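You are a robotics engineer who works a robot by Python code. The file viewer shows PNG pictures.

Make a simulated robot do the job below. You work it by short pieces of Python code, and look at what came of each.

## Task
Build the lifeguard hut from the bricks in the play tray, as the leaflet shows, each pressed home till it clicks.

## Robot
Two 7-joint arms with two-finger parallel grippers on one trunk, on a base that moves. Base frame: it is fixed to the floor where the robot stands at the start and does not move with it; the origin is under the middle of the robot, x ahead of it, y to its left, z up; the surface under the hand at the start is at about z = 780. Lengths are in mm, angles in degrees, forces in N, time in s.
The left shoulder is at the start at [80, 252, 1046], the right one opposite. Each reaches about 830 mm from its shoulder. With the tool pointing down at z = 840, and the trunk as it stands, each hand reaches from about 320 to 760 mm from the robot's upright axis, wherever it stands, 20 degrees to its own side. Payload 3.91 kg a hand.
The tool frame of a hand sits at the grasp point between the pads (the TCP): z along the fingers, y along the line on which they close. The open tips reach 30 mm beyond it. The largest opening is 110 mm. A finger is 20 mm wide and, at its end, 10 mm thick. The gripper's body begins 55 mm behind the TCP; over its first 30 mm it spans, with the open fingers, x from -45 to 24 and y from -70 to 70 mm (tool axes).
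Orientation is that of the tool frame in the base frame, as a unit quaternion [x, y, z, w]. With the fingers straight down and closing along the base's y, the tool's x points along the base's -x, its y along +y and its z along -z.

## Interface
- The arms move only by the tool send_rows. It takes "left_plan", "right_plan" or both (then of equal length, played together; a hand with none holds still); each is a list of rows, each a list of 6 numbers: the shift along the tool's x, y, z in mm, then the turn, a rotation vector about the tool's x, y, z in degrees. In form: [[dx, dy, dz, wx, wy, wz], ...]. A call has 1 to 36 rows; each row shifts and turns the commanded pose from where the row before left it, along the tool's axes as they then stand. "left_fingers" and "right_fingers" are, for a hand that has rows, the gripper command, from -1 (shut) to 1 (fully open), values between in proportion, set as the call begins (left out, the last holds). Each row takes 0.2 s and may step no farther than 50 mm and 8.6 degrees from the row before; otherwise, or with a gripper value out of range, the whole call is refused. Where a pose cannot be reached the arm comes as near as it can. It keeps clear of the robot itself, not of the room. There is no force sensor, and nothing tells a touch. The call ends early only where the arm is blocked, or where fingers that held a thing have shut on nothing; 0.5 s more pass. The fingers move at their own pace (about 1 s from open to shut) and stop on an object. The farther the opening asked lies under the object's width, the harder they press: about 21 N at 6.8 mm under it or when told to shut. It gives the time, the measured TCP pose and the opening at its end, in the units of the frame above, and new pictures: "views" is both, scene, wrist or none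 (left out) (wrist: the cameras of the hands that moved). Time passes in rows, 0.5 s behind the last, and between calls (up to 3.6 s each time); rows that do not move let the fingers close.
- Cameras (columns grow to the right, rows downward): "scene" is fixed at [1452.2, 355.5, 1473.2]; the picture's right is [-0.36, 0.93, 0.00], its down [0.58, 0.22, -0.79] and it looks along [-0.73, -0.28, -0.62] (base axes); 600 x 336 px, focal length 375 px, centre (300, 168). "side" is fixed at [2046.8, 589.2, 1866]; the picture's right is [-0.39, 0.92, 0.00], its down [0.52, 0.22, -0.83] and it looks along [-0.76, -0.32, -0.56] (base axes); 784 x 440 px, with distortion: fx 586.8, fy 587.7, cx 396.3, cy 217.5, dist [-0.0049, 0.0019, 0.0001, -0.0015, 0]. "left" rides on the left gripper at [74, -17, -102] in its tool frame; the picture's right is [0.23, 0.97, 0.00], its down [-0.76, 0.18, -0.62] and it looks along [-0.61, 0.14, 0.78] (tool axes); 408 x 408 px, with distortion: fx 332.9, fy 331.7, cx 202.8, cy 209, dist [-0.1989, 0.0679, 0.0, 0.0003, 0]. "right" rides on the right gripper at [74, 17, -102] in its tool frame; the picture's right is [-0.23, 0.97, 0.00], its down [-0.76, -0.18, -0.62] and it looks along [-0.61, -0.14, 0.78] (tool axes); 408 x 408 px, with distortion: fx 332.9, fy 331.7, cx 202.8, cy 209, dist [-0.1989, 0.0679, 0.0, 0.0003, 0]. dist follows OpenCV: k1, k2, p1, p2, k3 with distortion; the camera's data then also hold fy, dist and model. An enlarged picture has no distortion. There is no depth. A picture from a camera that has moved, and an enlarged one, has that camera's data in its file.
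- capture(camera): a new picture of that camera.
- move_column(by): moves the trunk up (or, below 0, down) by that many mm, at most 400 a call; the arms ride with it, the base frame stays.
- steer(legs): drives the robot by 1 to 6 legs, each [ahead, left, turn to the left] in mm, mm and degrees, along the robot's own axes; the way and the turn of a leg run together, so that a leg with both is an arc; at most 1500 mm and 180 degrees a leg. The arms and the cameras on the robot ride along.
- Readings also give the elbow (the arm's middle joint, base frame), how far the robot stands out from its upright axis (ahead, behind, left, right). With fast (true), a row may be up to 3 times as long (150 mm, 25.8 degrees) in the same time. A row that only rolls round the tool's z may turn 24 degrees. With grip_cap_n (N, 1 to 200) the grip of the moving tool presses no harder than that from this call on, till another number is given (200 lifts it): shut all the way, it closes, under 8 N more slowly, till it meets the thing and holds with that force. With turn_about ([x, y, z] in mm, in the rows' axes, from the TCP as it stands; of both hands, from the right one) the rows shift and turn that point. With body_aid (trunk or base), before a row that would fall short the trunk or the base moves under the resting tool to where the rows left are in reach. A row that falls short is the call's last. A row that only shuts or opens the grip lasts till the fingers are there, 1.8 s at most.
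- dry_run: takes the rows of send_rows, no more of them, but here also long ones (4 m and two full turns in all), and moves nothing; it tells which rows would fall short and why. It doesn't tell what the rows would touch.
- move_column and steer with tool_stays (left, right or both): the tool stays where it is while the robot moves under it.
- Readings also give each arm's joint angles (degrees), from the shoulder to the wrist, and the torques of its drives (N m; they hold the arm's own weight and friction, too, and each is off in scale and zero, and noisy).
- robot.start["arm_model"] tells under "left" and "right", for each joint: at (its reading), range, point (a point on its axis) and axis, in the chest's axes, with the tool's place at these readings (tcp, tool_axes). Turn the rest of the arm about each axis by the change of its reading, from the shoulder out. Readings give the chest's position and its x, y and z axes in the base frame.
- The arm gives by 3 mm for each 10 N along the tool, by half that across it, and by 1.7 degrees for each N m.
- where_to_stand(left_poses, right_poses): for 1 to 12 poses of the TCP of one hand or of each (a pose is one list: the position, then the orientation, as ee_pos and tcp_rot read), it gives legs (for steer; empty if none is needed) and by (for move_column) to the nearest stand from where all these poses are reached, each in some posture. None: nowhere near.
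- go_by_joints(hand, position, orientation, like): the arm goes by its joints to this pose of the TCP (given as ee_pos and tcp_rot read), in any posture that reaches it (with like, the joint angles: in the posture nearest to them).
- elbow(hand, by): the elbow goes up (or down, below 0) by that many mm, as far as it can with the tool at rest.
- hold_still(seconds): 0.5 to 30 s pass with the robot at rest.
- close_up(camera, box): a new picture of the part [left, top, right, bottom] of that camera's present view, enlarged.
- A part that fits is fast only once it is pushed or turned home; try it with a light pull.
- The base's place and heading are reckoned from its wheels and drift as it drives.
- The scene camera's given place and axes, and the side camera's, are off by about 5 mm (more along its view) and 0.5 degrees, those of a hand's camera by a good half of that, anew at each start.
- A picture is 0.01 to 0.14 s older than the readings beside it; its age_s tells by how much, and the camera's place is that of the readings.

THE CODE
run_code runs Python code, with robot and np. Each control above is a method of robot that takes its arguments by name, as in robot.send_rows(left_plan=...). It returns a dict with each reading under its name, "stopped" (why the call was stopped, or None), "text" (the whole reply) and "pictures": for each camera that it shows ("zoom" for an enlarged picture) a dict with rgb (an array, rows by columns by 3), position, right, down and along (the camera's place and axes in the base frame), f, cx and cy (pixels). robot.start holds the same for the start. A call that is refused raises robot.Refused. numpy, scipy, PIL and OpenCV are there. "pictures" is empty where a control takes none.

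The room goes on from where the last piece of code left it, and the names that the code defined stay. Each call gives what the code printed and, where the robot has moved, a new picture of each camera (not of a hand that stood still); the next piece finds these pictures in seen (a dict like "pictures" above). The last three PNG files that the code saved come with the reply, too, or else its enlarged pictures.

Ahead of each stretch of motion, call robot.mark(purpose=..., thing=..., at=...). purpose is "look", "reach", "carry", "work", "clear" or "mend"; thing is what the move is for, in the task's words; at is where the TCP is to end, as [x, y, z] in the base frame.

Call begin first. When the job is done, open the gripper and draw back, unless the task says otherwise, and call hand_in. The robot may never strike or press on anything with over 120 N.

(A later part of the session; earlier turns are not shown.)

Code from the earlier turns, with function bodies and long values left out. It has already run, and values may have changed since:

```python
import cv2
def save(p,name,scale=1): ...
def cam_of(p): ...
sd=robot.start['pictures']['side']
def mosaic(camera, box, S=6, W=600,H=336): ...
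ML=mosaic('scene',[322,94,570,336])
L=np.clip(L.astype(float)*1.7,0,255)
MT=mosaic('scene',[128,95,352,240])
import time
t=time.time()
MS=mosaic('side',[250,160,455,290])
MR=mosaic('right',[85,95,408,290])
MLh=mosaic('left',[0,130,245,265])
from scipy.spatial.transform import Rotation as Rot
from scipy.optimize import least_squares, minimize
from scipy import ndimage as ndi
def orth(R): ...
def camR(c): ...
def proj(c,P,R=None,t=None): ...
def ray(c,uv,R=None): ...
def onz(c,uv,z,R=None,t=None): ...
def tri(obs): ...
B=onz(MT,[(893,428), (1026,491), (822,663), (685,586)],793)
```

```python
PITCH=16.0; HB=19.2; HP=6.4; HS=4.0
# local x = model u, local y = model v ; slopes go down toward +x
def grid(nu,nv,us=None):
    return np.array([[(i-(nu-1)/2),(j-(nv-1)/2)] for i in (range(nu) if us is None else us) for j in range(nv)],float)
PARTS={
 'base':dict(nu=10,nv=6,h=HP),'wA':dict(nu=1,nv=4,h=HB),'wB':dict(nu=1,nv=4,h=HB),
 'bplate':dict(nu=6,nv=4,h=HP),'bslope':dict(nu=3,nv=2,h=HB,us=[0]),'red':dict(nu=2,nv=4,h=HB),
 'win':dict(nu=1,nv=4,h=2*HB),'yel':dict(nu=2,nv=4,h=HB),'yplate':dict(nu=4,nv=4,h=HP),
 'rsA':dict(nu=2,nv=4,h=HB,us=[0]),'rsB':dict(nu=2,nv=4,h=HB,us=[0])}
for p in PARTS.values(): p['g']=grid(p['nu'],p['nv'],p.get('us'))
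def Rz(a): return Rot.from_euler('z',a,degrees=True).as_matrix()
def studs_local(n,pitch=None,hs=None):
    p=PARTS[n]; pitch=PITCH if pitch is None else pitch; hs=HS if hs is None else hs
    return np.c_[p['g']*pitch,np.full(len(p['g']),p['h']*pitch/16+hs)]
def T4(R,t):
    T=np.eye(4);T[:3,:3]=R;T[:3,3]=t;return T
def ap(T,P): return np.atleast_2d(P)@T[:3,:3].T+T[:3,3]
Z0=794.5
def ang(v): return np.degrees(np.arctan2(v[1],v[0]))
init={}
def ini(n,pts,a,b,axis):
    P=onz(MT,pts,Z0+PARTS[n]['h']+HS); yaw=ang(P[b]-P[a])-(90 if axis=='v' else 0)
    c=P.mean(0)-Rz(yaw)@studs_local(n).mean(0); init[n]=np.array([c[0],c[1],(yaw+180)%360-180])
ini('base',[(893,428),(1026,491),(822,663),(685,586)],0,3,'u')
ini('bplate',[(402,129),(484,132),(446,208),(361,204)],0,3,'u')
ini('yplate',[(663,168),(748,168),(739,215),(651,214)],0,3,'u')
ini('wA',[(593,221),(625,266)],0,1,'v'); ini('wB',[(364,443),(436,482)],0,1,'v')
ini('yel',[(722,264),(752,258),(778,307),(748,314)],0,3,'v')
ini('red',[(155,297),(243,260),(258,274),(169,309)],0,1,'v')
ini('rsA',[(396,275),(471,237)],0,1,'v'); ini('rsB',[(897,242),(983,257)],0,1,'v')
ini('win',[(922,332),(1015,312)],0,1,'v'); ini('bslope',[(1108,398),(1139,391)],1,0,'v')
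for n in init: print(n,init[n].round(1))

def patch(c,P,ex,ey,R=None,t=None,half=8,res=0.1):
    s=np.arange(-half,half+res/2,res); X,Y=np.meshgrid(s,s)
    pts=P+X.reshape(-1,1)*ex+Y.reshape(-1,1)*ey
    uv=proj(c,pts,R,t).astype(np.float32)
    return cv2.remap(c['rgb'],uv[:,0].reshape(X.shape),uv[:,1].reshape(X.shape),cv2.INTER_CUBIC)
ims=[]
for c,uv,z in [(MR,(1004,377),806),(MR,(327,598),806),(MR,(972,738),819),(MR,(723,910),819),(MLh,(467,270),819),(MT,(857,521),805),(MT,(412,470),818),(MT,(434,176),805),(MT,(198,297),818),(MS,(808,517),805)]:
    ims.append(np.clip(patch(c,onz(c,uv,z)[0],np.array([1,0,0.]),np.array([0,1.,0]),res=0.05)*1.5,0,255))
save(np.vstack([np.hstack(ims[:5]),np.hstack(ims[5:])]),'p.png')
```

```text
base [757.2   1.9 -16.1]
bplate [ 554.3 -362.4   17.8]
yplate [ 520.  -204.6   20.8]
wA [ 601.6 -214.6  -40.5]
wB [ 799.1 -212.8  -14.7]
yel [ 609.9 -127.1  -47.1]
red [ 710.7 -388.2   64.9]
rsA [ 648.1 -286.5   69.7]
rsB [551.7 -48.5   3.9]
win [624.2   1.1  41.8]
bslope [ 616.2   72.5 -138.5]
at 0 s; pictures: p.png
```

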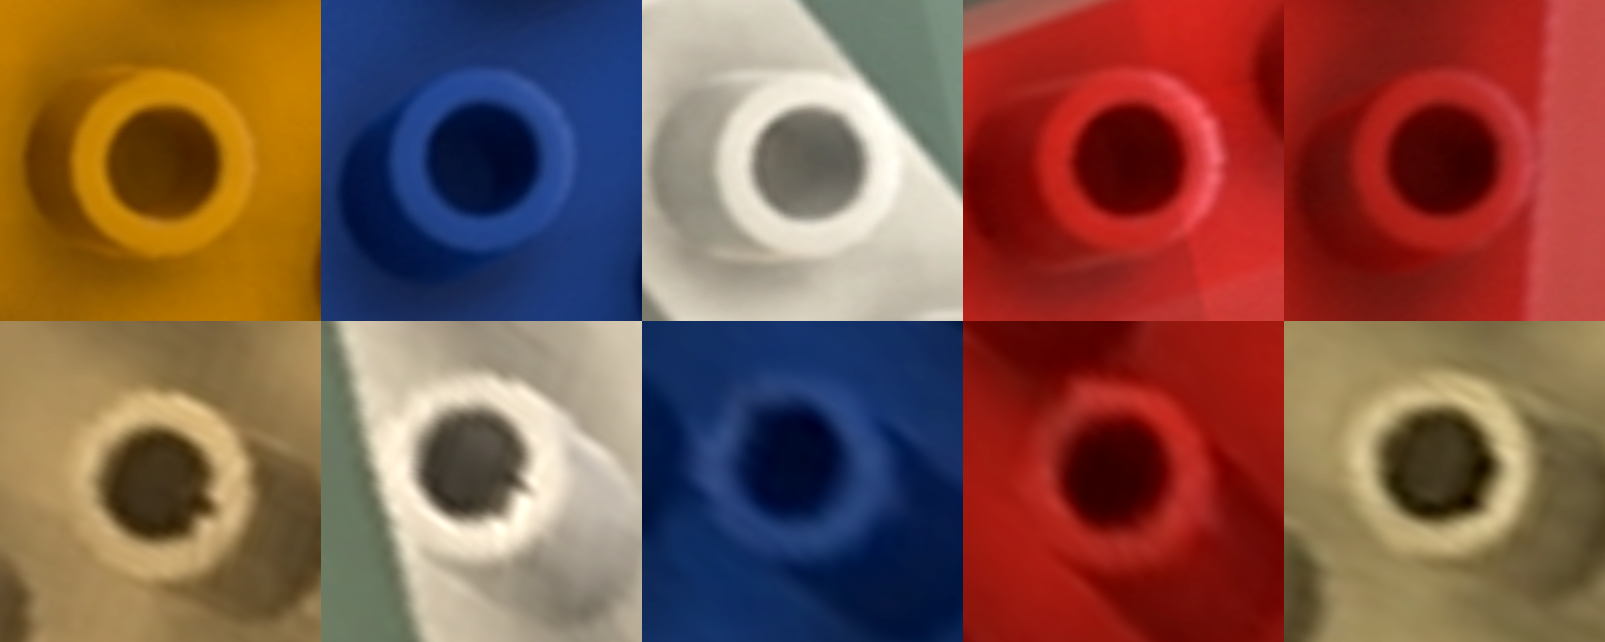

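```python
def gray(a): 
    return a.astype(np.float32)@np.array([.36,.40,.24],np.float32)
def find_stud(c,P,ex,ey,R=None,t=None,search=4.0):
    res=0.1; half=search+5
    uv0=proj(c,P,R,t)[0]
    h,w=c['rgb'].shape[:2]
    if not(5<uv0[0]<w-5 and 5<uv0[1]<h-5): return None
    g=gray(patch(c,P,ex,ey,R,t,half,res))
    s=np.arange(-4.2,4.21,res); X,Y=np.meshgrid(s,s); r=np.hypot(X,Y)
    tm=(1/(1+np.exp(-(r-2.85)/0.15))).astype(np.float32); mk=(r<4.2).astype(np.float32)
    m=cv2.matchTemplate(g,tm,cv2.TM_CCOEFF_NORMED,mask=mk); m=np.nan_to_num(m,nan=0,posinf=0,neginf=0)
    j,i=np.unravel_index(m.argmax(),m.shape); sc=m[j,i]
    if sc<0.75 or sc>1.01: return None
    cx,cy=i+42.,j+42.
    gs=cv2.GaussianBlur(g,(0,0),1.2)
    th=np.linspace(0,2*np.pi,48,endpoint=False); rr=np.arange(19,39,0.25)
    for it in range(2):
        pr=ndi.map_coordinates(gs,[cy+np.sin(th)[:,None]*rr,cx+np.cos(th)[:,None]*rr],order=1,mode='nearest')
        d=np.maximum(np.gradient(pr,axis=1),0); d=np.maximum(d-0.5*d.max(1,keepdims=True),0)+1e-9
        re=(d*rr).sum(1)/d.sum(1)
        A=np.c_[np.ones(48),np.cos(th),np.sin(th)]; wgt=np.ones(48)
        for k in range(4):
            x=np.linalg.lstsq(A*wgt[:,None],re*wgt,rcond=None)[0]; e=re-A@x; wgt=1/np.sqrt(1+(e/1.0)**2)
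        cx+=x[1]; cy+=x[2]
    Q=P+(cx*res-half)*ex+(cy*res-half)*ey
    return dict(uv=proj(c,Q,R,t)[0],score=float(sc),r=x[0]*res,rms=float(np.sqrt(np.mean(e**2))*res),off=np.array([cx*res-half,cy*res-half]))
def poseT(p,z=None): return T4(Rz(p[2]),[p[0],p[1],Z0 if z is None else z])
def detect(c,n,T,R=None,t=None,search=4.0,tol=1.5):
    out={}
    for k,P in enumerate(ap(T,studs_local(n))):
        d=find_stud(c,P,T[:3,0],T[:3,1],R,t,search)
        if d and 2.5<d['r']<3.2 and d['rms']<0.22: out[k]=d
    if len(out)>2:
        med=np.median([d['off'] for d in out.values()],axis=0)
        out={k:d for k,d in out.items() if np.linalg.norm(d['off']-med)<tol}
    return out
D0={}
for n in init:
    D0[n]=detect(MT,n,poseT(init[n])); print(n,len(D0[n]),len(PARTS[n]['g']),np.round([np.mean([d[k] for d in D0[n].values()]) for k in('score','r','rms')],2))
def pnp(c,Ps,uvs,w=1e-2):
    R0=camR(c);t0=np.array(c['position'])
    f=lambda x:np.r_[(proj(c,Ps,Rot.from_rotvec(x[:3]/500).as_matrix()@R0,t0+x[3:])-uvs).ravel(),w*x]
    x=least_squares(f,np.zeros(6)).x
    return Rot.from_rotvec(x[:3]/500).as_matrix()@R0,t0+x[3:]
zt=Z0+HP+HS
RS,tS=pnp(MS,onz(MT,[(893,428),(1026,491),(822,663),(685,586),(402,129),(748,168)],zt),np.array([(834,409),(955,466),(774,605),(650,541),(348,127),(689,169)]),0.1)
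RR,tR=pnp(MR,onz(MT,[(663,168),(748,168),(739,215),(651,214),(402,129),(484,132),(446,208),(361,204)],zt),np.array([(837,397),(1036,282),(1141,447),(949,550),(173,607),(341,518),(540,753),(380,827)]),0.1)
RL,tL=pnp(MLh,np.r_[onz(MT,[(1108,398),(1139,391),(983,257)],Z0+HB+HS),onz(MT,[(1015,312)],Z0+2*HB+HS)],np.array([(950,650),(1002,625),(543,279),(707,590)]),0.5)
DS={};DR={};DL={}
for n in init:
    DS[n]=detect(MS,n,poseT(init[n]),RS,tS); DR[n]=detect(MR,n,poseT(init[n]),RR,tR); DL[n]=detect(MLh,n,poseT(init[n]),RL,tL)
    print(n,len(DS[n]),len(DR[n]),len(DL[n]))
```

```text
base 60 60 [0.98 2.85 0.09]
bplate 24 24 [0.97 2.85 0.09]
yplate 16 16 [0.97 2.82 0.09]
wA 4 4 [0.97 2.8  0.09]
wB 4 4 [0.98 2.84 0.1 ]
yel 8 8 [0.98 2.83 0.09]
red 6 8 [0.98 2.93 0.11]
rsA 4 4 [0.97 2.98 0.11]
rsB 4 4 [0.96 2.91 0.15]
win 4 4 [0.98 2.82 0.1 ]
bslope 2 2 [0.98 2.85 0.09]
base 60 0 0
bplate 24 24 0
yplate 16 16 0
wA 4 4 0
wB 4 0 0
yel 8 8 0
red 7 0 0
rsA 4 4 0
rsB 4 0 3
win 4 0 2
bslope 2 0 2
at 0 s; pictures: none, as the robot has not moved
```

```python
# observations: list of dict(cam, Tc (reported), part-instance, ks, uvs, sigma, shot id)
OBS=[]; INST={n:dict(part=n,p=init[n].copy(),lvl=0.0) for n in init}
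def Tcam(c): return T4(camR(c),np.array(c['position'],float))
def addobs(cam,c,inst,d,shot):
    if len(d)==0: return
    OBS.append(dict(cam=cam,c={k:v for k,v in c.items() if k!='rgb'},Tc=Tcam(c),inst=inst,ks=list(d),uv=np.array([v['uv'] for v in d.values()]),shot=shot))
for n in init:
    addobs('scene',MT,n,D0[n],'sc'); addobs('side',MS,n,DS[n],'sd'); addobs('right',MR,n,DR[n],'r0'); addobs('left',MLh,n,DL[n],'l0')
CAMS=['scene','side','left','right']
CORR={k:np.zeros(6) for k in CAMS}
def dT(x): return T4(Rot.from_rotvec(x[3:6],degrees=True).as_matrix(),x[:3])
SHOT={}
def BA(verbose=True,shot_sig=(0.15,0.03),free_pitch=False):
    global Z0,PITCH
    names=list(INST); shots=sorted({o['shot'] for o in OBS if o['cam'] in('left','right')})
    x0=np.r_[np.concatenate([CORR[k] for k in CAMS]),Z0,PITCH,np.concatenate([INST[n]['p'] for n in names]),np.zeros(6*len(shots))]
    def unpack(x):
        C={k:x[6*i:6*i+6] for i,k in enumerate(CAMS)}; I={n:x[26+3*i:29+3*i] for i,n in enumerate(names)}
        o=26+3*len(names); S={s:x[o+6*i:o+6*i+6] for i,s in enumerate(shots)}
        return C,x[24],x[25],I,S
    def f(x,split=False):
        C,z0,pit,I,S=unpack(x); r=[]
        CT={k:dT(v) for k,v in C.items()}; ST={k:dT(v) for k,v in S.items()}
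        for o in OBS:
            T=o['Tc']@CT[o['cam']]
            if o['shot'] in ST: T=T@ST[o['shot']]
            P=ap(poseT(I[o['inst']],z0+INST[o['inst']]['lvl']),studs_local(INST[o['inst']]['part'],pit)[o['ks']])
            r.append((proj(o['c'],P,T[:3,:3],T[:3,3])-o['uv']).ravel()/o.get('sig',0.4))
        if split: return r
        for k in CAMS:
            s=np.array([4,4,8,.4,.4,.4])*(1 if k in('scene','side') else 0.55); r.append(C[k]/s)
        for s in S.values(): r.append(s/np.repeat(shot_sig,3))
        r.append([(pit-16)/(0.5 if free_pitch else 0.001)])
        r.append(1e-3*(x[26:26+3*len(names)]-x0[26:26+3*len(names)]))
        return np.concatenate(r)
    s=least_squares(f,x0,loss='soft_l1',f_scale=2.0,x_scale='jac')
    C,z0,pit,I,S=unpack(s.x)
    sd=np.sqrt(np.diag(np.linalg.pinv(s.jac.T@s.jac)))
    if not free_pitch:
        for k in CAMS: CORR[k]=C[k].copy()
        Z0=z0
        for n in names: INST[n]['p']=I[n].copy()
        SHOT.update(S)
    if verbose:
        for i,k in enumerate(CAMS): print(k,C[k].round(2),'+-',sd[6*i:6*i+6].round(2))
        print('Z0',round(z0,2),sd[24].round(2),'pitch',round(pit,3),sd[25].round(3))
        for i,n in enumerate(names): print(n,I[n].round(2),sd[26+3*i:29+3*i].round(2))
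        rs=f(s.x,True); 
        print({sh:round(float(np.sqrt(np.mean(np.concatenate([r*o.get('sig',0.4) for r,o in zip(rs,OBS) if o['shot']==sh])**2))),2) for sh in dict.fromkeys(o['shot'] for o in OBS)})
BA(free_pitch=True); BA()
```

```text
scene [-0.72  2.86  1.53 -0.29  0.31 -0.47] +- [1.99 2.35 3.77 0.03 0.08 0.06]
side [ 0.61 -1.06  1.48 -0.39  0.02 -0.24] +- [2.79 2.34 6.08 0.03 0.08 0.06]
left [ 0.22  1.02 -2.08 -0.2   0.02  0.13] +- [1.69 1.79 2.34 0.18 0.16 0.12]
right [-0.45 -0.67  0.46  0.1   0.14  0.04] +- [1.79 1.74 2.35 0.07 0.08 0.08]
Z0 788.44 2.23 pitch 15.967 0.052
base [760.58   8.9  -15.5 ] [2.01 1.51 0.1 ]
bplate [ 564.5  -350.28   17.4 ] [2.04 1.85 0.1 ]
yplate [ 527.73 -195.36   21.09] [1.94 1.64 0.11]
wA [ 608.91 -205.48  -39.57] [1.96 1.63 0.17]
wB [ 805.39 -203.24  -14.45] [2.13 1.62 0.27]
yel [ 615.73 -119.13  -47.09] [1.93 1.55 0.13]
red [ 719.08 -376.29   62.24] [2.14 1.89 0.26]
rsA [ 655.72 -276.21   70.24] [2.03 1.71 0.18]
rsB [556.61 -41.64   3.8 ] [1.88 1.54 0.24]
win [628.3    7.76  42.43] [1.9  1.52 0.29]
bslope [ 619.75   78.28 -135.14] [1.9  1.57 0.53]
{'sc': 0.07, 'sd': 0.06, 'r0': 0.09, 'l0': 0.07}
scene [-0.69  3.45 -0.59 -0.3   0.31 -0.47] +- [1.99 2.18 1.77 0.03 0.08 0.06]
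side [ 0.56 -0.57 -2.2  -0.39  0.02 -0.24] +- [2.79 2.23 1.85 0.03 0.08 0.06]
left [ 0.44  0.88 -2.54 -0.19  0.03  0.13] +- [1.66 1.77 2.25 0.18 0.16 0.12]
right [-0.89 -0.84  0.05  0.1   0.13  0.04] +- [1.68 1.72 2.29 0.07 0.08 0.08]
Z0 787.87 2.07 pitch 16.0 0.001
base [761.05   8.97 -15.5 ] [1.89 1.52 0.1 ]
bplate [ 564.56 -350.94   17.4 ] [2.05 1.56 0.1 ]
yplate [ 527.72 -195.7    21.09] [1.96 1.57 0.11]
wA [ 609.07 -205.84  -39.57] [1.96 1.54 0.17]
wB [ 805.94 -203.61  -14.45] [1.96 1.53 0.27]
yel [ 615.9  -119.32  -47.1 ] [1.92 1.54 0.13]
red [ 719.45 -377.     62.24] [2.07 1.54 0.26]
rsA [ 655.97 -276.72   70.24] [2.   1.54 0.18]
rsB [556.66 -41.67   3.8 ] [1.89 1.56 0.24]
win [628.49   7.84  42.43] [1.89 1.54 0.29]
bslope [ 619.93   78.5  -135.14] [1.89 1.55 0.53]
{'sc': 0.07, 'sd': 0.06, 'r0': 0.09, 'l0': 0.07}
at 0 s; pictures: none, as the robot has not moved
```

```python
FR=mosaic('right',[0,95,408,300]); FL=mosaic('left',[0,95,408,300])
save(np.vstack([np.clip(FR['rgb']*1.6,0,255),np.clip(FL['rgb']*1.6,0,255)]),'f.png',0.75)
FS=mosaic('side',[285,20,570,145]); save(np.clip(FS['rgb']*1.6,0,255),'fs.png')
FC=mosaic('scene',[200,0,420,70]); save(np.clip(FC['rgb']*1.8,0,255),'fc.png')
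```

```text
at 0 s; pictures: f.png, fs.png, fc.png
```

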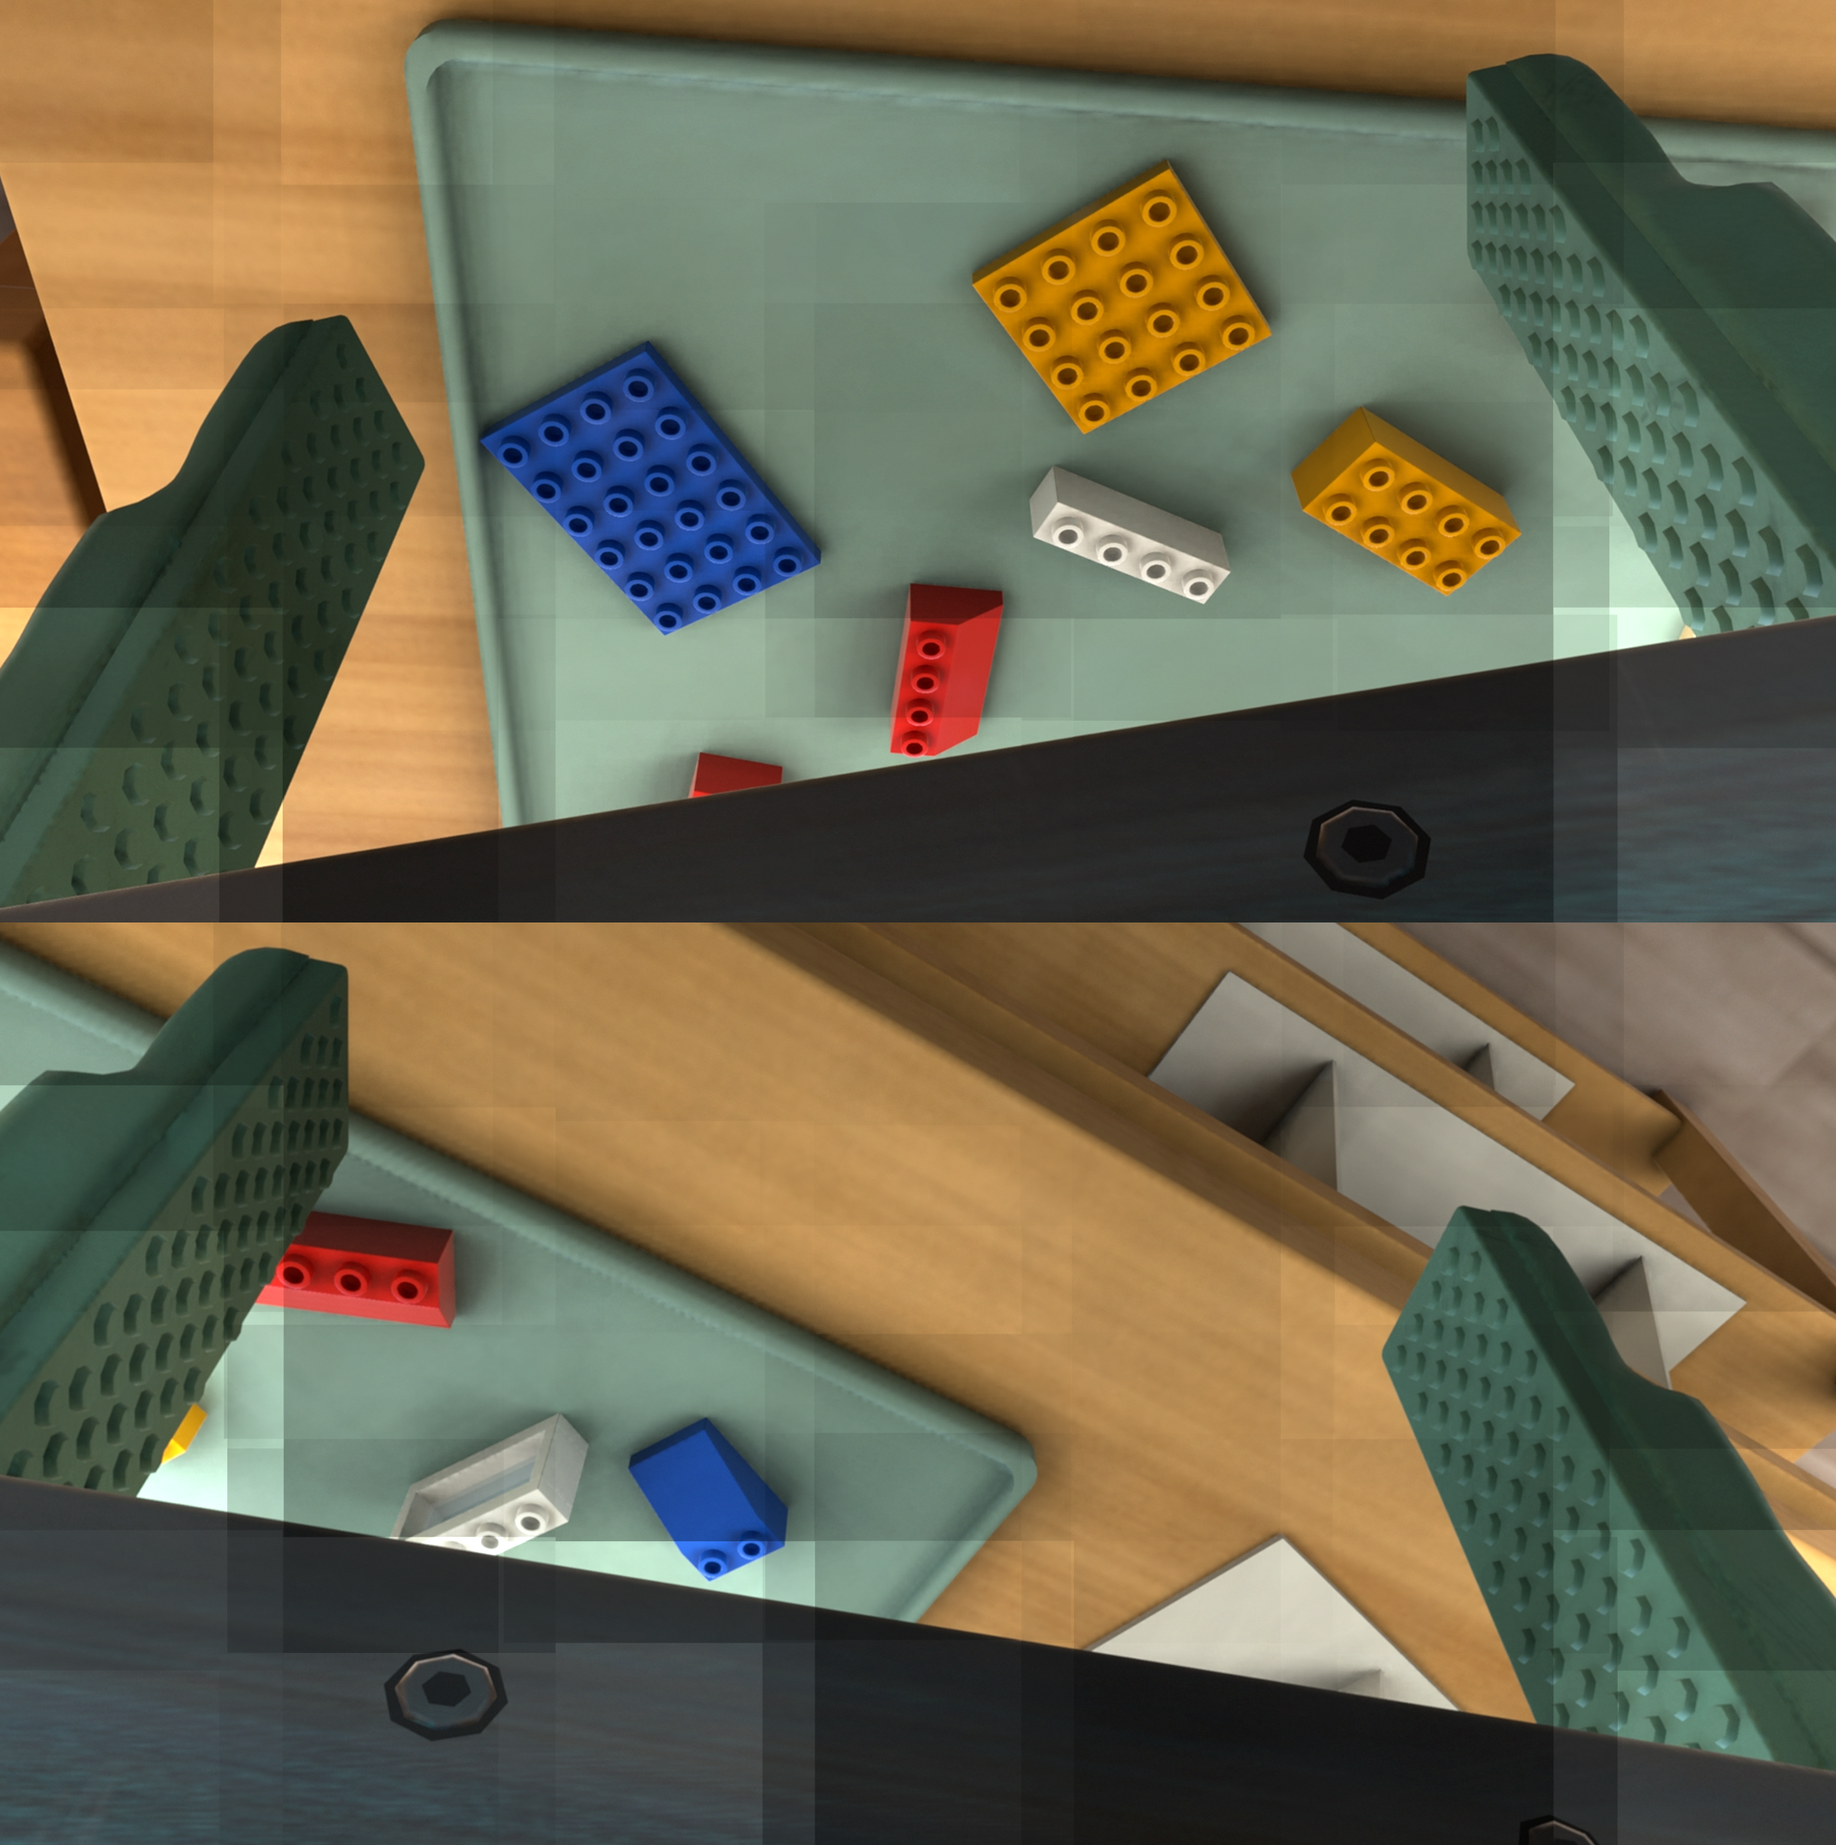

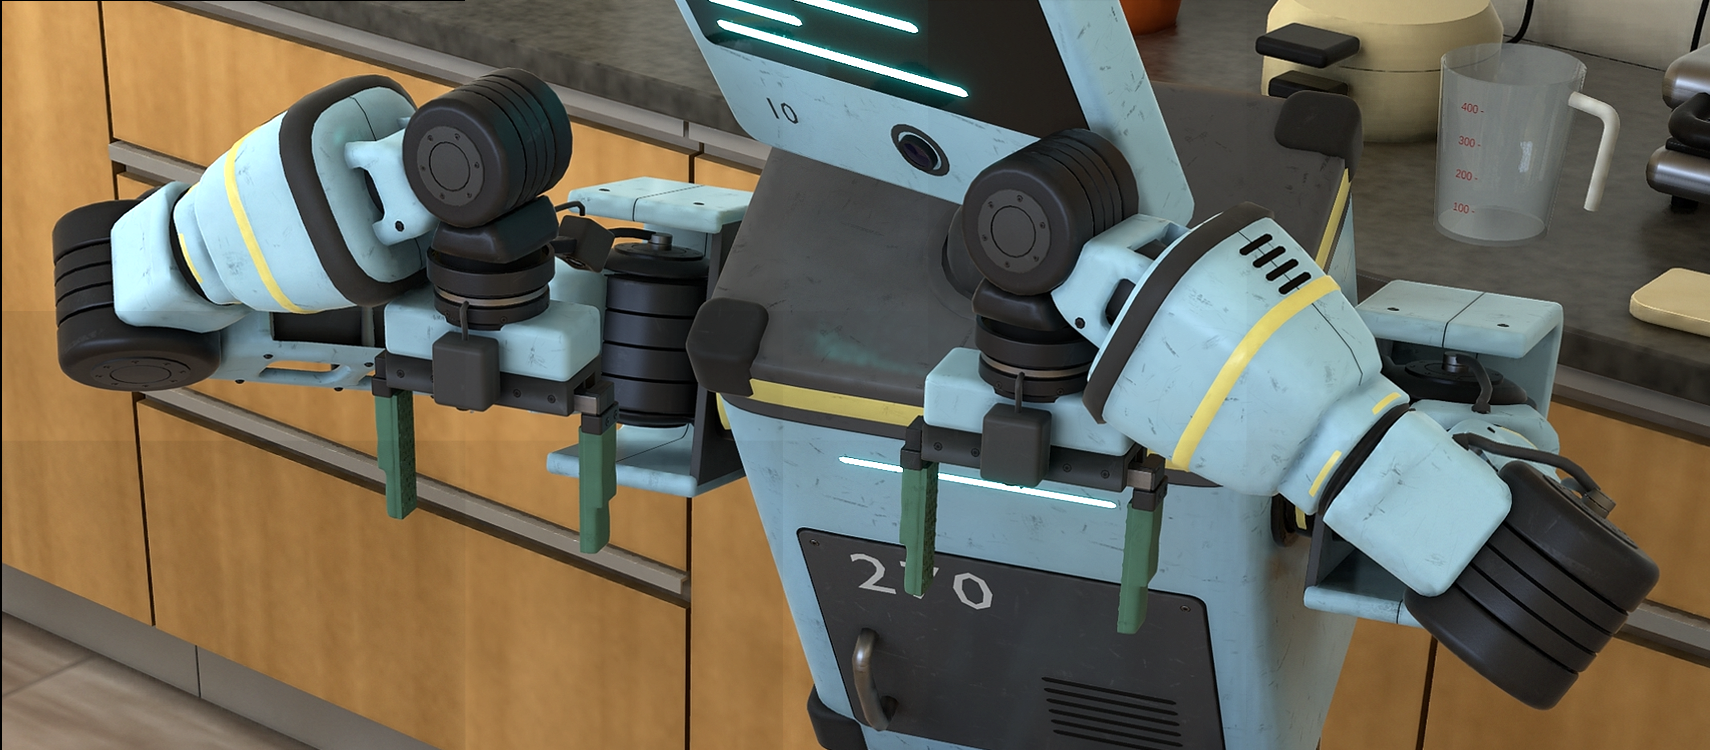

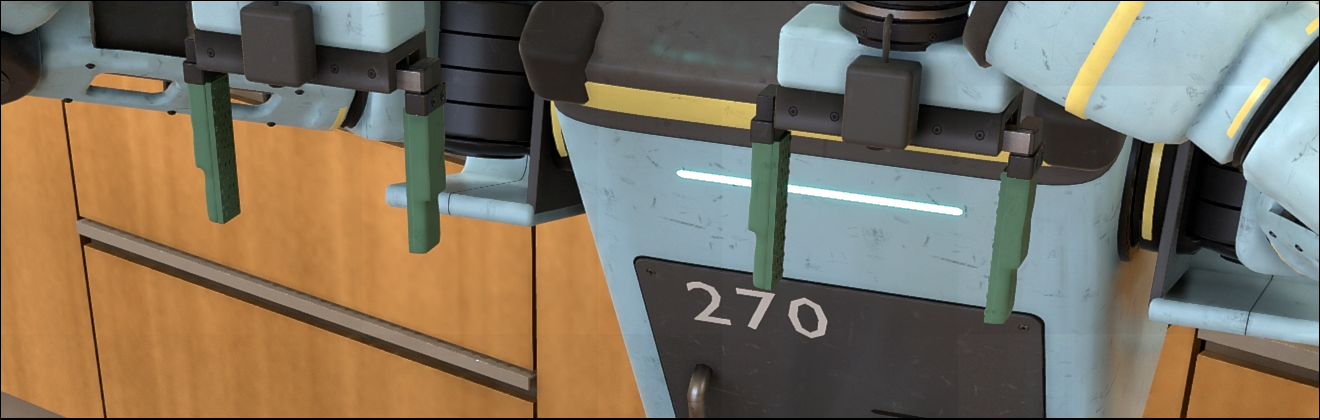

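```python
Rdown=Rot.from_quat([0,1,0,0]).as_matrix()
def mount(s):
    al=np.array([-0.6061,-0.1424*s,0.78255]); al/=np.linalg.norm(al)
    ri=np.array([-0.2287*s,0.9735,0]); ri-=al*(ri@al); ri/=np.linalg.norm(ri)
    return T4(np.array([ri,np.cross(al,ri),al]).T,[74,17.39*s,-102])
MNT={'right':mount(1),'left':mount(-1)}
inv=np.linalg.inv
for h,c in (('right',FR),('left',FL)):
    Tt=Tcam(c)@inv(MNT[h]); print(h,Tt[:3,3].round(2),Rot.from_matrix(Tt[:3,:3]@Rdown.T).as_rotvec(degrees=True).round(3))
tips=np.array([[10,-55,30],[-10,-55,30],[10,55,30],[-10,55,30.]])
ims=[]
for h,c in (('right',FR),('left',FL)):
    T=MNT[h]@dT(CORR[h]); uv=proj(c,tips,T[:3,:3],T[:3,3]); print(uv.round(1))
    row=[]
    for p in uv:
        x0,y0=int(p[0])-70,int(p[1])-70
        im=cv2.warpAffine(c['rgb'],np.array([[3,0,-3*x0],[0,3,-3*y0]],float),(420,420),flags=cv2.INTER_CUBIC)
        im=np.clip(im*2.0,0,255).astype(np.uint8)
        cv2.drawMarker(im,(int(round((p[0]-x0)*3)),int(round((p[1]-y0)*3))),(255,0,0),cv2.MARKER_CROSS,14,1); row.append(im)
    ims.append(np.hstack(row))
save(np.vstack(ims),'p.png')
```

```text
right [ 371.37 -221.79 1068.38] [-0.03   0.022  0.044]
left [ 356.73   86.49 1071.12] [-0.058 -0.032  0.076]
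[[ 490.7  429.8]
 [ 599.5  633.9]
 [1972.3  112.6]
 [1971.9  363.6]]
[[ 471.5   89.3]
 [ 471.4  337.9]
 [1928.8  399.9]
 [1822.6  602.4]]
at 0 s; pictures: p.png
```

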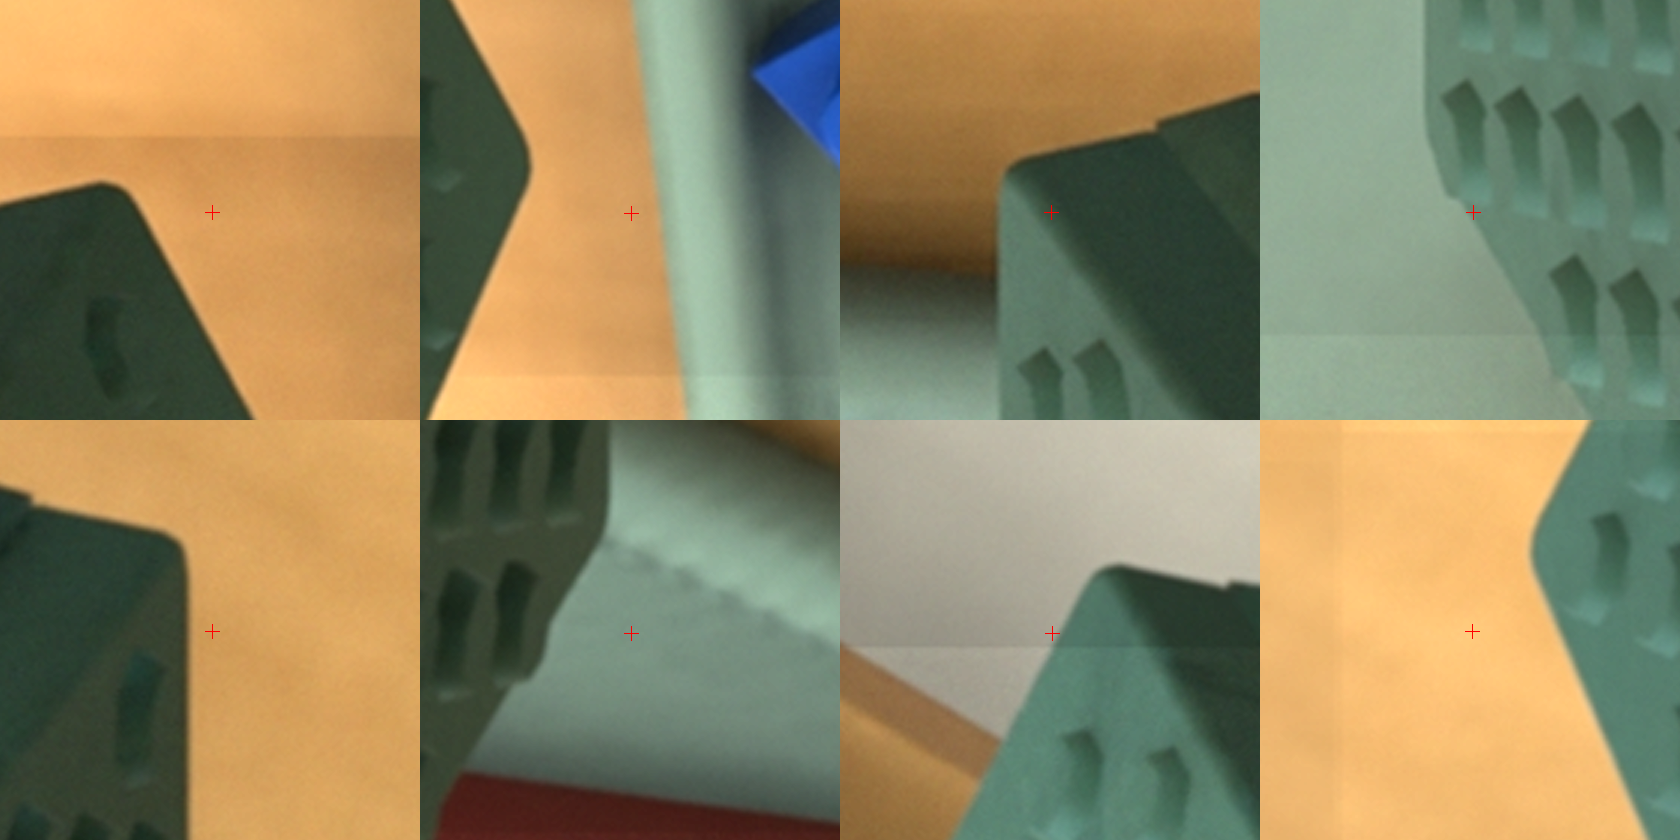

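```python
FOBS={'right':(cam_of(FR),np.array([(460.3,417.7),(568.7,617),(1955.3,96.3),(1956,339.7)])),
      'left':(cam_of(FL),np.array([(463.3,57.7),(464,305.3),(1944.3,375.3),(1839.7,574.7)]))}
FP=np.array([10,55,30.])
def BA(verbose=True,shot_sig=(0.2,0.03),only=None):
    global Z0,FP
    obs=[o for o in OBS if only is None or only(o)]
    names=[n for n in INST if any(o['inst']==n for o in obs)]; shots=sorted({o['shot'] for o in obs if o['cam'] in('left','right')})
    K=28
    x0=np.r_[np.concatenate([CORR[k] for k in CAMS]),Z0,FP,np.concatenate([INST[n]['p'] for n in names]),np.concatenate([SHOT.get(s,np.zeros(6)) for s in shots])]
    def unpack(x):
        C={k:x[6*i:6*i+6] for i,k in enumerate(CAMS)}; I={n:x[K+3*i:K+3+3*i] for i,n in enumerate(names)}
        o=K+3*len(names); S={s:x[o+6*i:o+6*i+6] for i,s in enumerate(shots)}
        return C,x[24],x[25:28],I,S
    for o in obs: o['L']=studs_local(INST[o['inst']]['part'])[o['ks']]
    def f(x,split=False):
        C,z0,fp,I,S=unpack(x); r=[]
        CT={k:dT(v) for k,v in C.items()}; ST={k:dT(v) for k,v in S.items()}
        IT={n:poseT(I[n],z0+INST[n]['lvl']) for n in names}
        for o in obs:
            T=o['Tc']@CT[o['cam']]
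            if o['shot'] in ST: T=T@ST[o['shot']]
            r.append((proj(o['c'],ap(IT[o['inst']],o['L']),T[:3,:3],T[:3,3])-o['uv']).ravel()/o.get('sig',0.3))
        if split: return r
        for h,(c,uv) in FOBS.items():
            T=MNT[h]@CT[h]; r.append((proj(c,np.sign(tips)*fp,T[:3,:3],T[:3,3])-uv).ravel()/2.0)
        for k in CAMS:
            s=np.array([4,4,8,.4,.4,.4])*(1 if k in('scene','side') else 0.55); r.append(C[k]/s)
        for s in S.values(): r.append(s/np.repeat(shot_sig,3))
        r.append((fp-[10,55,30])/[0.3,0.2,0.3])
        r.append(1e-3*(x[K:K+3*len(names)]-x0[K:K+3*len(names)]))
        return np.concatenate(r)
    s=least_squares(f,x0,loss='soft_l1',f_scale=2.0,x_scale='jac')
    C,Z0,FP,I,S=unpack(s.x)
    sd=np.sqrt(np.diag(np.linalg.pinv(s.jac.T@s.jac)))
    for k in CAMS: CORR[k]=C[k].copy()
    for n in names: INST[n]['p']=I[n].copy()
    SHOT.update(S)
    if verbose:
        for i,k in enumerate(CAMS): print(k,C[k].round(2),'+-',sd[6*i:6*i+6].round(2))
        print('Z0',round(Z0,2),sd[24].round(2),'finger',FP.round(2))
        for i,n in enumerate(names): print(n,I[n].round(2),sd[K+3*i:K+3+3*i].round(2))
        rs=f(s.x,True); 
        print({sh:round(float(np.sqrt(np.mean(np.concatenate([r*o.get('sig',0.3) for r,o in zip(rs,obs) if o['shot']==sh])**2))),2) for sh in dict.fromkeys(o['shot'] for o in obs)})
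        for k in S: print('  shot',k,S[k].round(2))
        for h,(c,uv) in FOBS.items():
            T=MNT[h]@dT(C[h]); print(h,(proj(c,np.sign(tips)*FP,T[:3,:3],T[:3,3])-uv).ravel().round(1))
BA()
def Tcorr(cam,c): return Tcam(c)@dT(CORR[cam])
def box_edges(lo,hi):
    P=np.array([[x,y,z] for x in (lo[0],hi[0]) for y in (lo[1],hi[1]) for z in (lo[2],hi[2])],float)
    return P,[(i,j) for i in range(8) for j in range(i+1,8) if bin(i^j).count('1')==1]
def draw_box(im,c,Tc,T,lo,hi,col=(255,0,0),k=1,o=(0,0)):
    P,E=box_edges(lo,hi); uv=(proj(c,ap(T,P),Tc[:3,:3],Tc[:3,3])-np.array(o)+.5)*k-.5
    for i,j in E: cv2.line(im,tuple(int(v) for v in np.round(uv[i]*16)),tuple(int(v) for v in np.round(uv[j]*16)),col,1,cv2.LINE_AA,4)
im=cv2.resize(np.clip(FC['rgb']*1.8,0,255).astype(np.uint8),None,fx=3,fy=3,interpolation=cv2.INTER_CUBIC)
for h,c in (('right',FR),('left',FL)):
    Tt=Tcam(c)@inv(MNT[h])
    draw_box(im,FC,Tcorr('scene',FC),Tt,(-10,55,0),(10,65,30),k=3); draw_box(im,FC,Tcorr('scene',FC),Tt,(-10,-65,0),(10,-55,30),k=3)
save(np.vstack([im[400:820,500:1500],im[620:1040,2150:3150]]),'p.png',1.5)
im=np.clip(MR['rgb']*1.3,0,255).astype(np.uint8)
for n in INST:
    p=PARTS[n]; draw_box(im,MR,Tcorr('right',MR)@dT(SHOT['r0']),poseT(INST[n]['p']),(-8*p['nu'],-8*p['nv'],0),(8*p['nu'],8*p['nv'],p['h']),(0,255,255))
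save(im[180:1030,650:1560],'p2.png',1.6)
```

```text
scene [-1.57  5.67 -2.33 -0.3   0.36 -0.43] +- [1.18 0.78 0.51 0.02 0.04 0.03]
side [-1.05  1.45 -4.07 -0.4   0.07 -0.2 ] +- [1.79 0.95 0.65 0.02 0.05 0.03]
left [-0.39  2.63 -0.06 -0.21  0.16  0.21] +- [0.27 0.31 0.6  0.08 0.08 0.05]
right [1.   0.2  1.74 0.1  0.1  0.08] +- [0.17 0.26 0.6  0.05 0.06 0.05]
Z0 787.18 0.65 finger [ 9.62 55.04 30.  ]
base [763.57   9.86 -15.56] [0.42 0.45 0.06]
bplate [ 566.72 -349.84   17.34] [0.4  0.33 0.06]
yplate [ 530.04 -194.56   21.03] [0.36 0.31 0.06]
wA [ 611.38 -204.79  -39.63] [0.37 0.35 0.12]
wB [ 808.25 -202.77  -14.51] [0.4  0.49 0.19]
yel [ 618.3  -118.28  -47.15] [0.37 0.36 0.08]
red [ 721.58 -376.08   62.18] [0.43 0.43 0.19]
rsA [ 658.21 -275.72   70.18] [0.39 0.38 0.12]
rsB [559.17 -40.55   3.74] [0.38 0.34 0.17]
win [631.     8.86  42.42] [0.42 0.36 0.21]
bslope [ 622.56   79.53 -135.18] [0.47 0.38 0.39]
{'sc': 0.07, 'sd': 0.07, 'r0': 0.09, 'l0': 0.08}
  shot l0 [ 0.06 -0.01 -0.06 -0.    0.01  0.  ]
  shot r0 [-0.04  0.02  0.05  0.   -0.    0.01]
right [ 0.1  0.4 -0.1  0.4 -0.1 -1.7  0.4  0.8]
left [ 0.3  0.5 -0.  -1.  -0.3  0.2 -0.6  0.4]
at 0 s; pictures: p.png, p2.png
```

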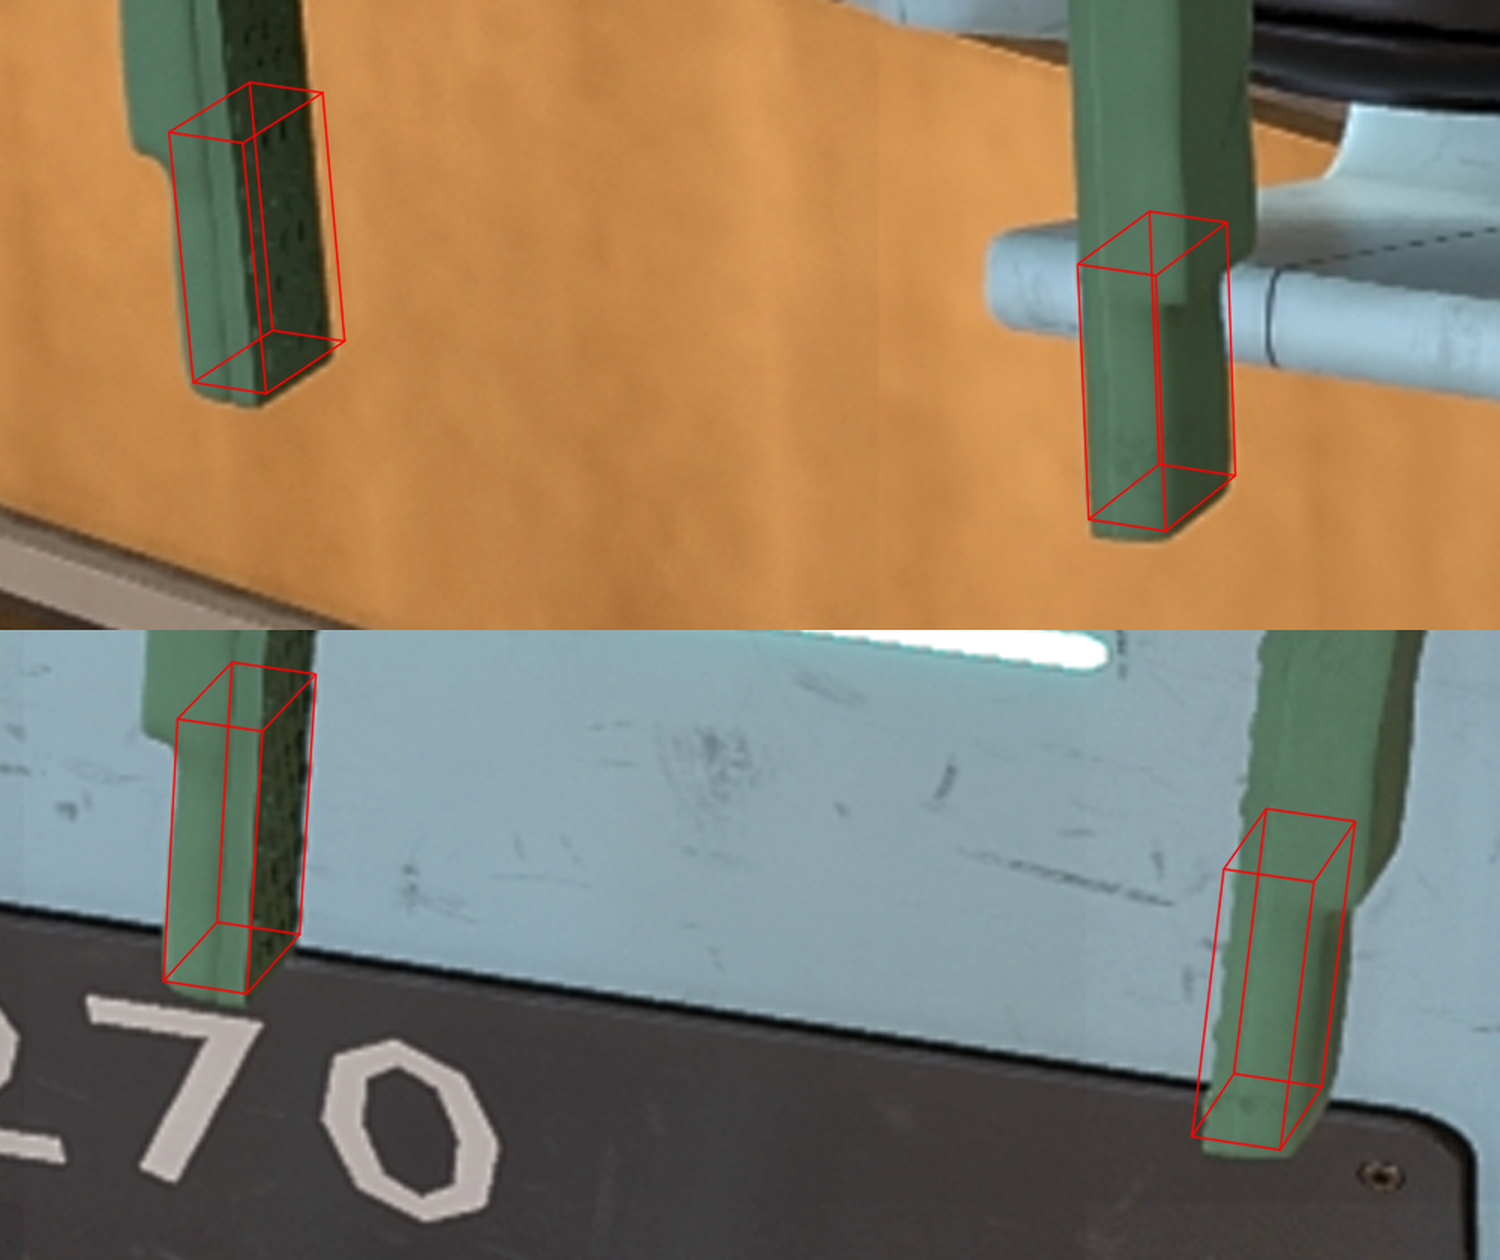

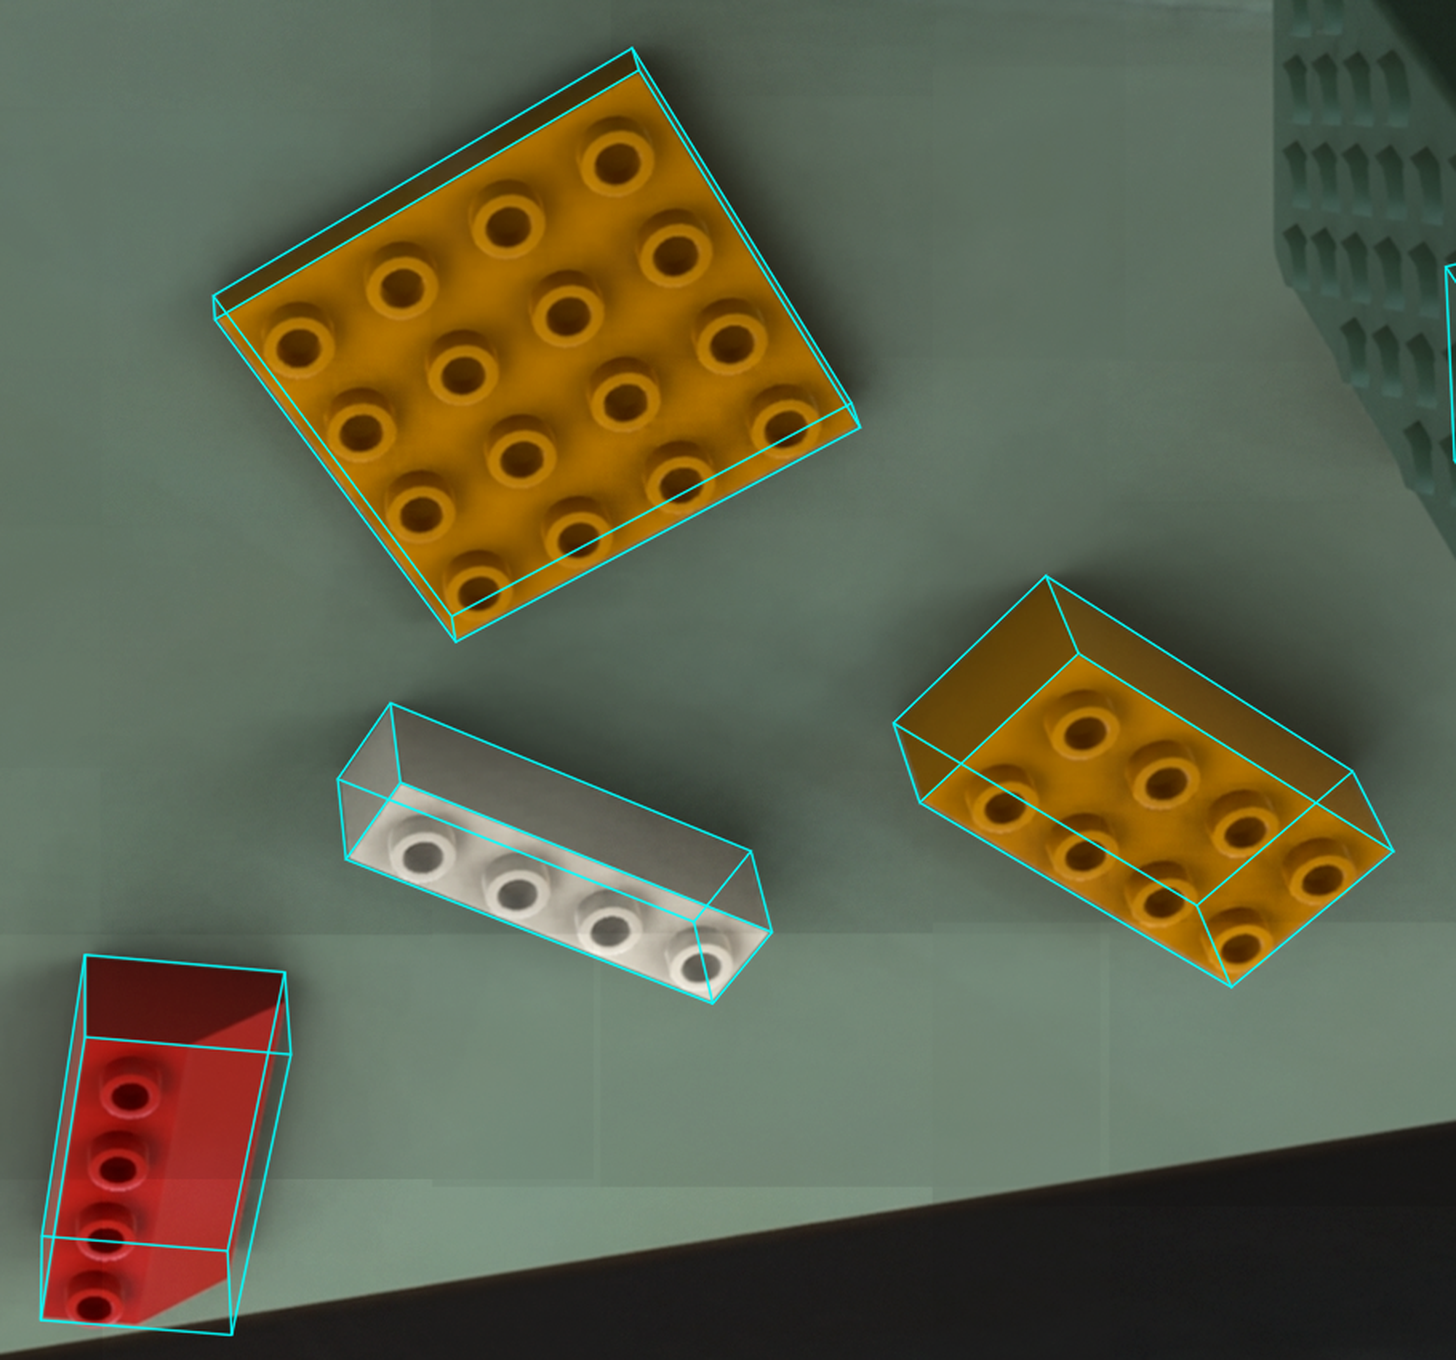

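```python
def onzc(cam,c,uv,z):
    T=Tcorr(cam,c); return onz(c,uv,z,T[:3,:3],T[:3,3])
print('table (side)',onzc('side',sd,[(327,152),(176,228),(686,313),(600,272)],780).round(0))
print('tray rim top',onzc('scene',MT,[(550,45),(35,297),(843,832),(1335,408)],797).round(0))
# leaflet
bl,br=onzc('scene',ML,[(35,660),(842,1432)],781); print('leaflet bottom',bl,br,'foot',onzc('scene',ML,[(1184,1141)],781))
e=(br-bl)/np.linalg.norm(br-bl); T=Tcorr('scene',ML)
for uv,b in (((373,37),bl),((1455,653),br)):
    d=ray(ML,uv,T[:3,:3])[0]; s=((b-T[:3,3])@e)/(d@e); print('top',T[:3,3]+s*d)
def topview(cam,c,z,x0=430,x1=920,y0=-500,y1=200,k=2):
    X,Y=np.meshgrid(np.arange(x1,x0,-1/k),np.arange(y1,y0,-1/k),indexing='ij'); T=Tcorr(cam,c)
    uv=proj(c,np.c_[X.ravel(),Y.ravel(),np.full(X.size,z)],T[:3,:3],T[:3,3]).astype(np.float32)
    im=cv2.remap(c['rgb'],uv[:,0].reshape(X.shape),uv[:,1].reshape(X.shape),cv2.INTER_CUBIC)
    return np.clip(im*1.4,0,255).astype(np.uint8),(lambda P:np.c_[(y1-P[:,1])*k,(x1-P[:,0])*k])
im,tp=topview('scene',MT,Z0+6)
def rect(x0,x1,y0,y1): return np.array([[x0,y0,0],[x1,y0,0],[x1,y1,0],[x0,y1,0.]])
for n in INST:
    p=PARTS[n];T=poseT(INST[n]['p']); w=8*p['nv']
    cv2.polylines(im,[tp(ap(T,rect(-8*p['nu'],8*p['nu'],-w,w))).astype(np.int32)],True,(0,255,255))
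    if n!='base':
        for s in(1,-1): cv2.polylines(im,[tp(ap(T,rect(-10,10,s*(w+7),s*(w+17)))).astype(np.int32)],True,(255,0,255))
save(im,'p.png')
def Rtool(yaw): return Rz(yaw)@Rdown
def pose7(p,yaw): return [float(v) for v in np.r_[p,Rot.from_matrix(Rtool(yaw)).as_quat()]]
poses=[pose7([808,-203,822],-14.5),pose7([611,-205,822],-39.6),pose7([567,-350,818],17.3),pose7([622,80,822],44.8),pose7([722,-376,822],62.2),pose7([631,9,835],42.4),pose7([618,-118,822],-47),pose7([530,-195,818],21),pose7([658,-276,822],-109.8),pose7([559,-40,822],3.7),pose7([818,-5,825],-15.6),pose7([810,-3,935],-15.6)]
r=robot.where_to_stand(right_poses=poses); print(r['text'])
```

```text
table (side) [[ 292. -440.  780.]
 [ 928. -637.  780.]
 [ 706.  859.  780.]
 [ 622.  628.  780.]]
tray rim top [[ 416. -358.  797.]
 [ 750. -465.  797.]
 [ 926.   77.  797.]
 [ 589.  185.  797.]]
leaflet bottom [762.24148646 172.13754394 781.        ] [1002.69471624  519.17119271  781.        ] foot [[844.42848205 628.14320002 781.        ]]
top [ 638.94237943  257.56922649 1042.66500897]
top [ 879.52732115  604.51161447 1043.66666219]
legs: [[150.0, 150.0, 0.0], [0.0, 0.0, 15.0]]
by: -100.0
at 0 s; pictures: scene, side, p.png
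```

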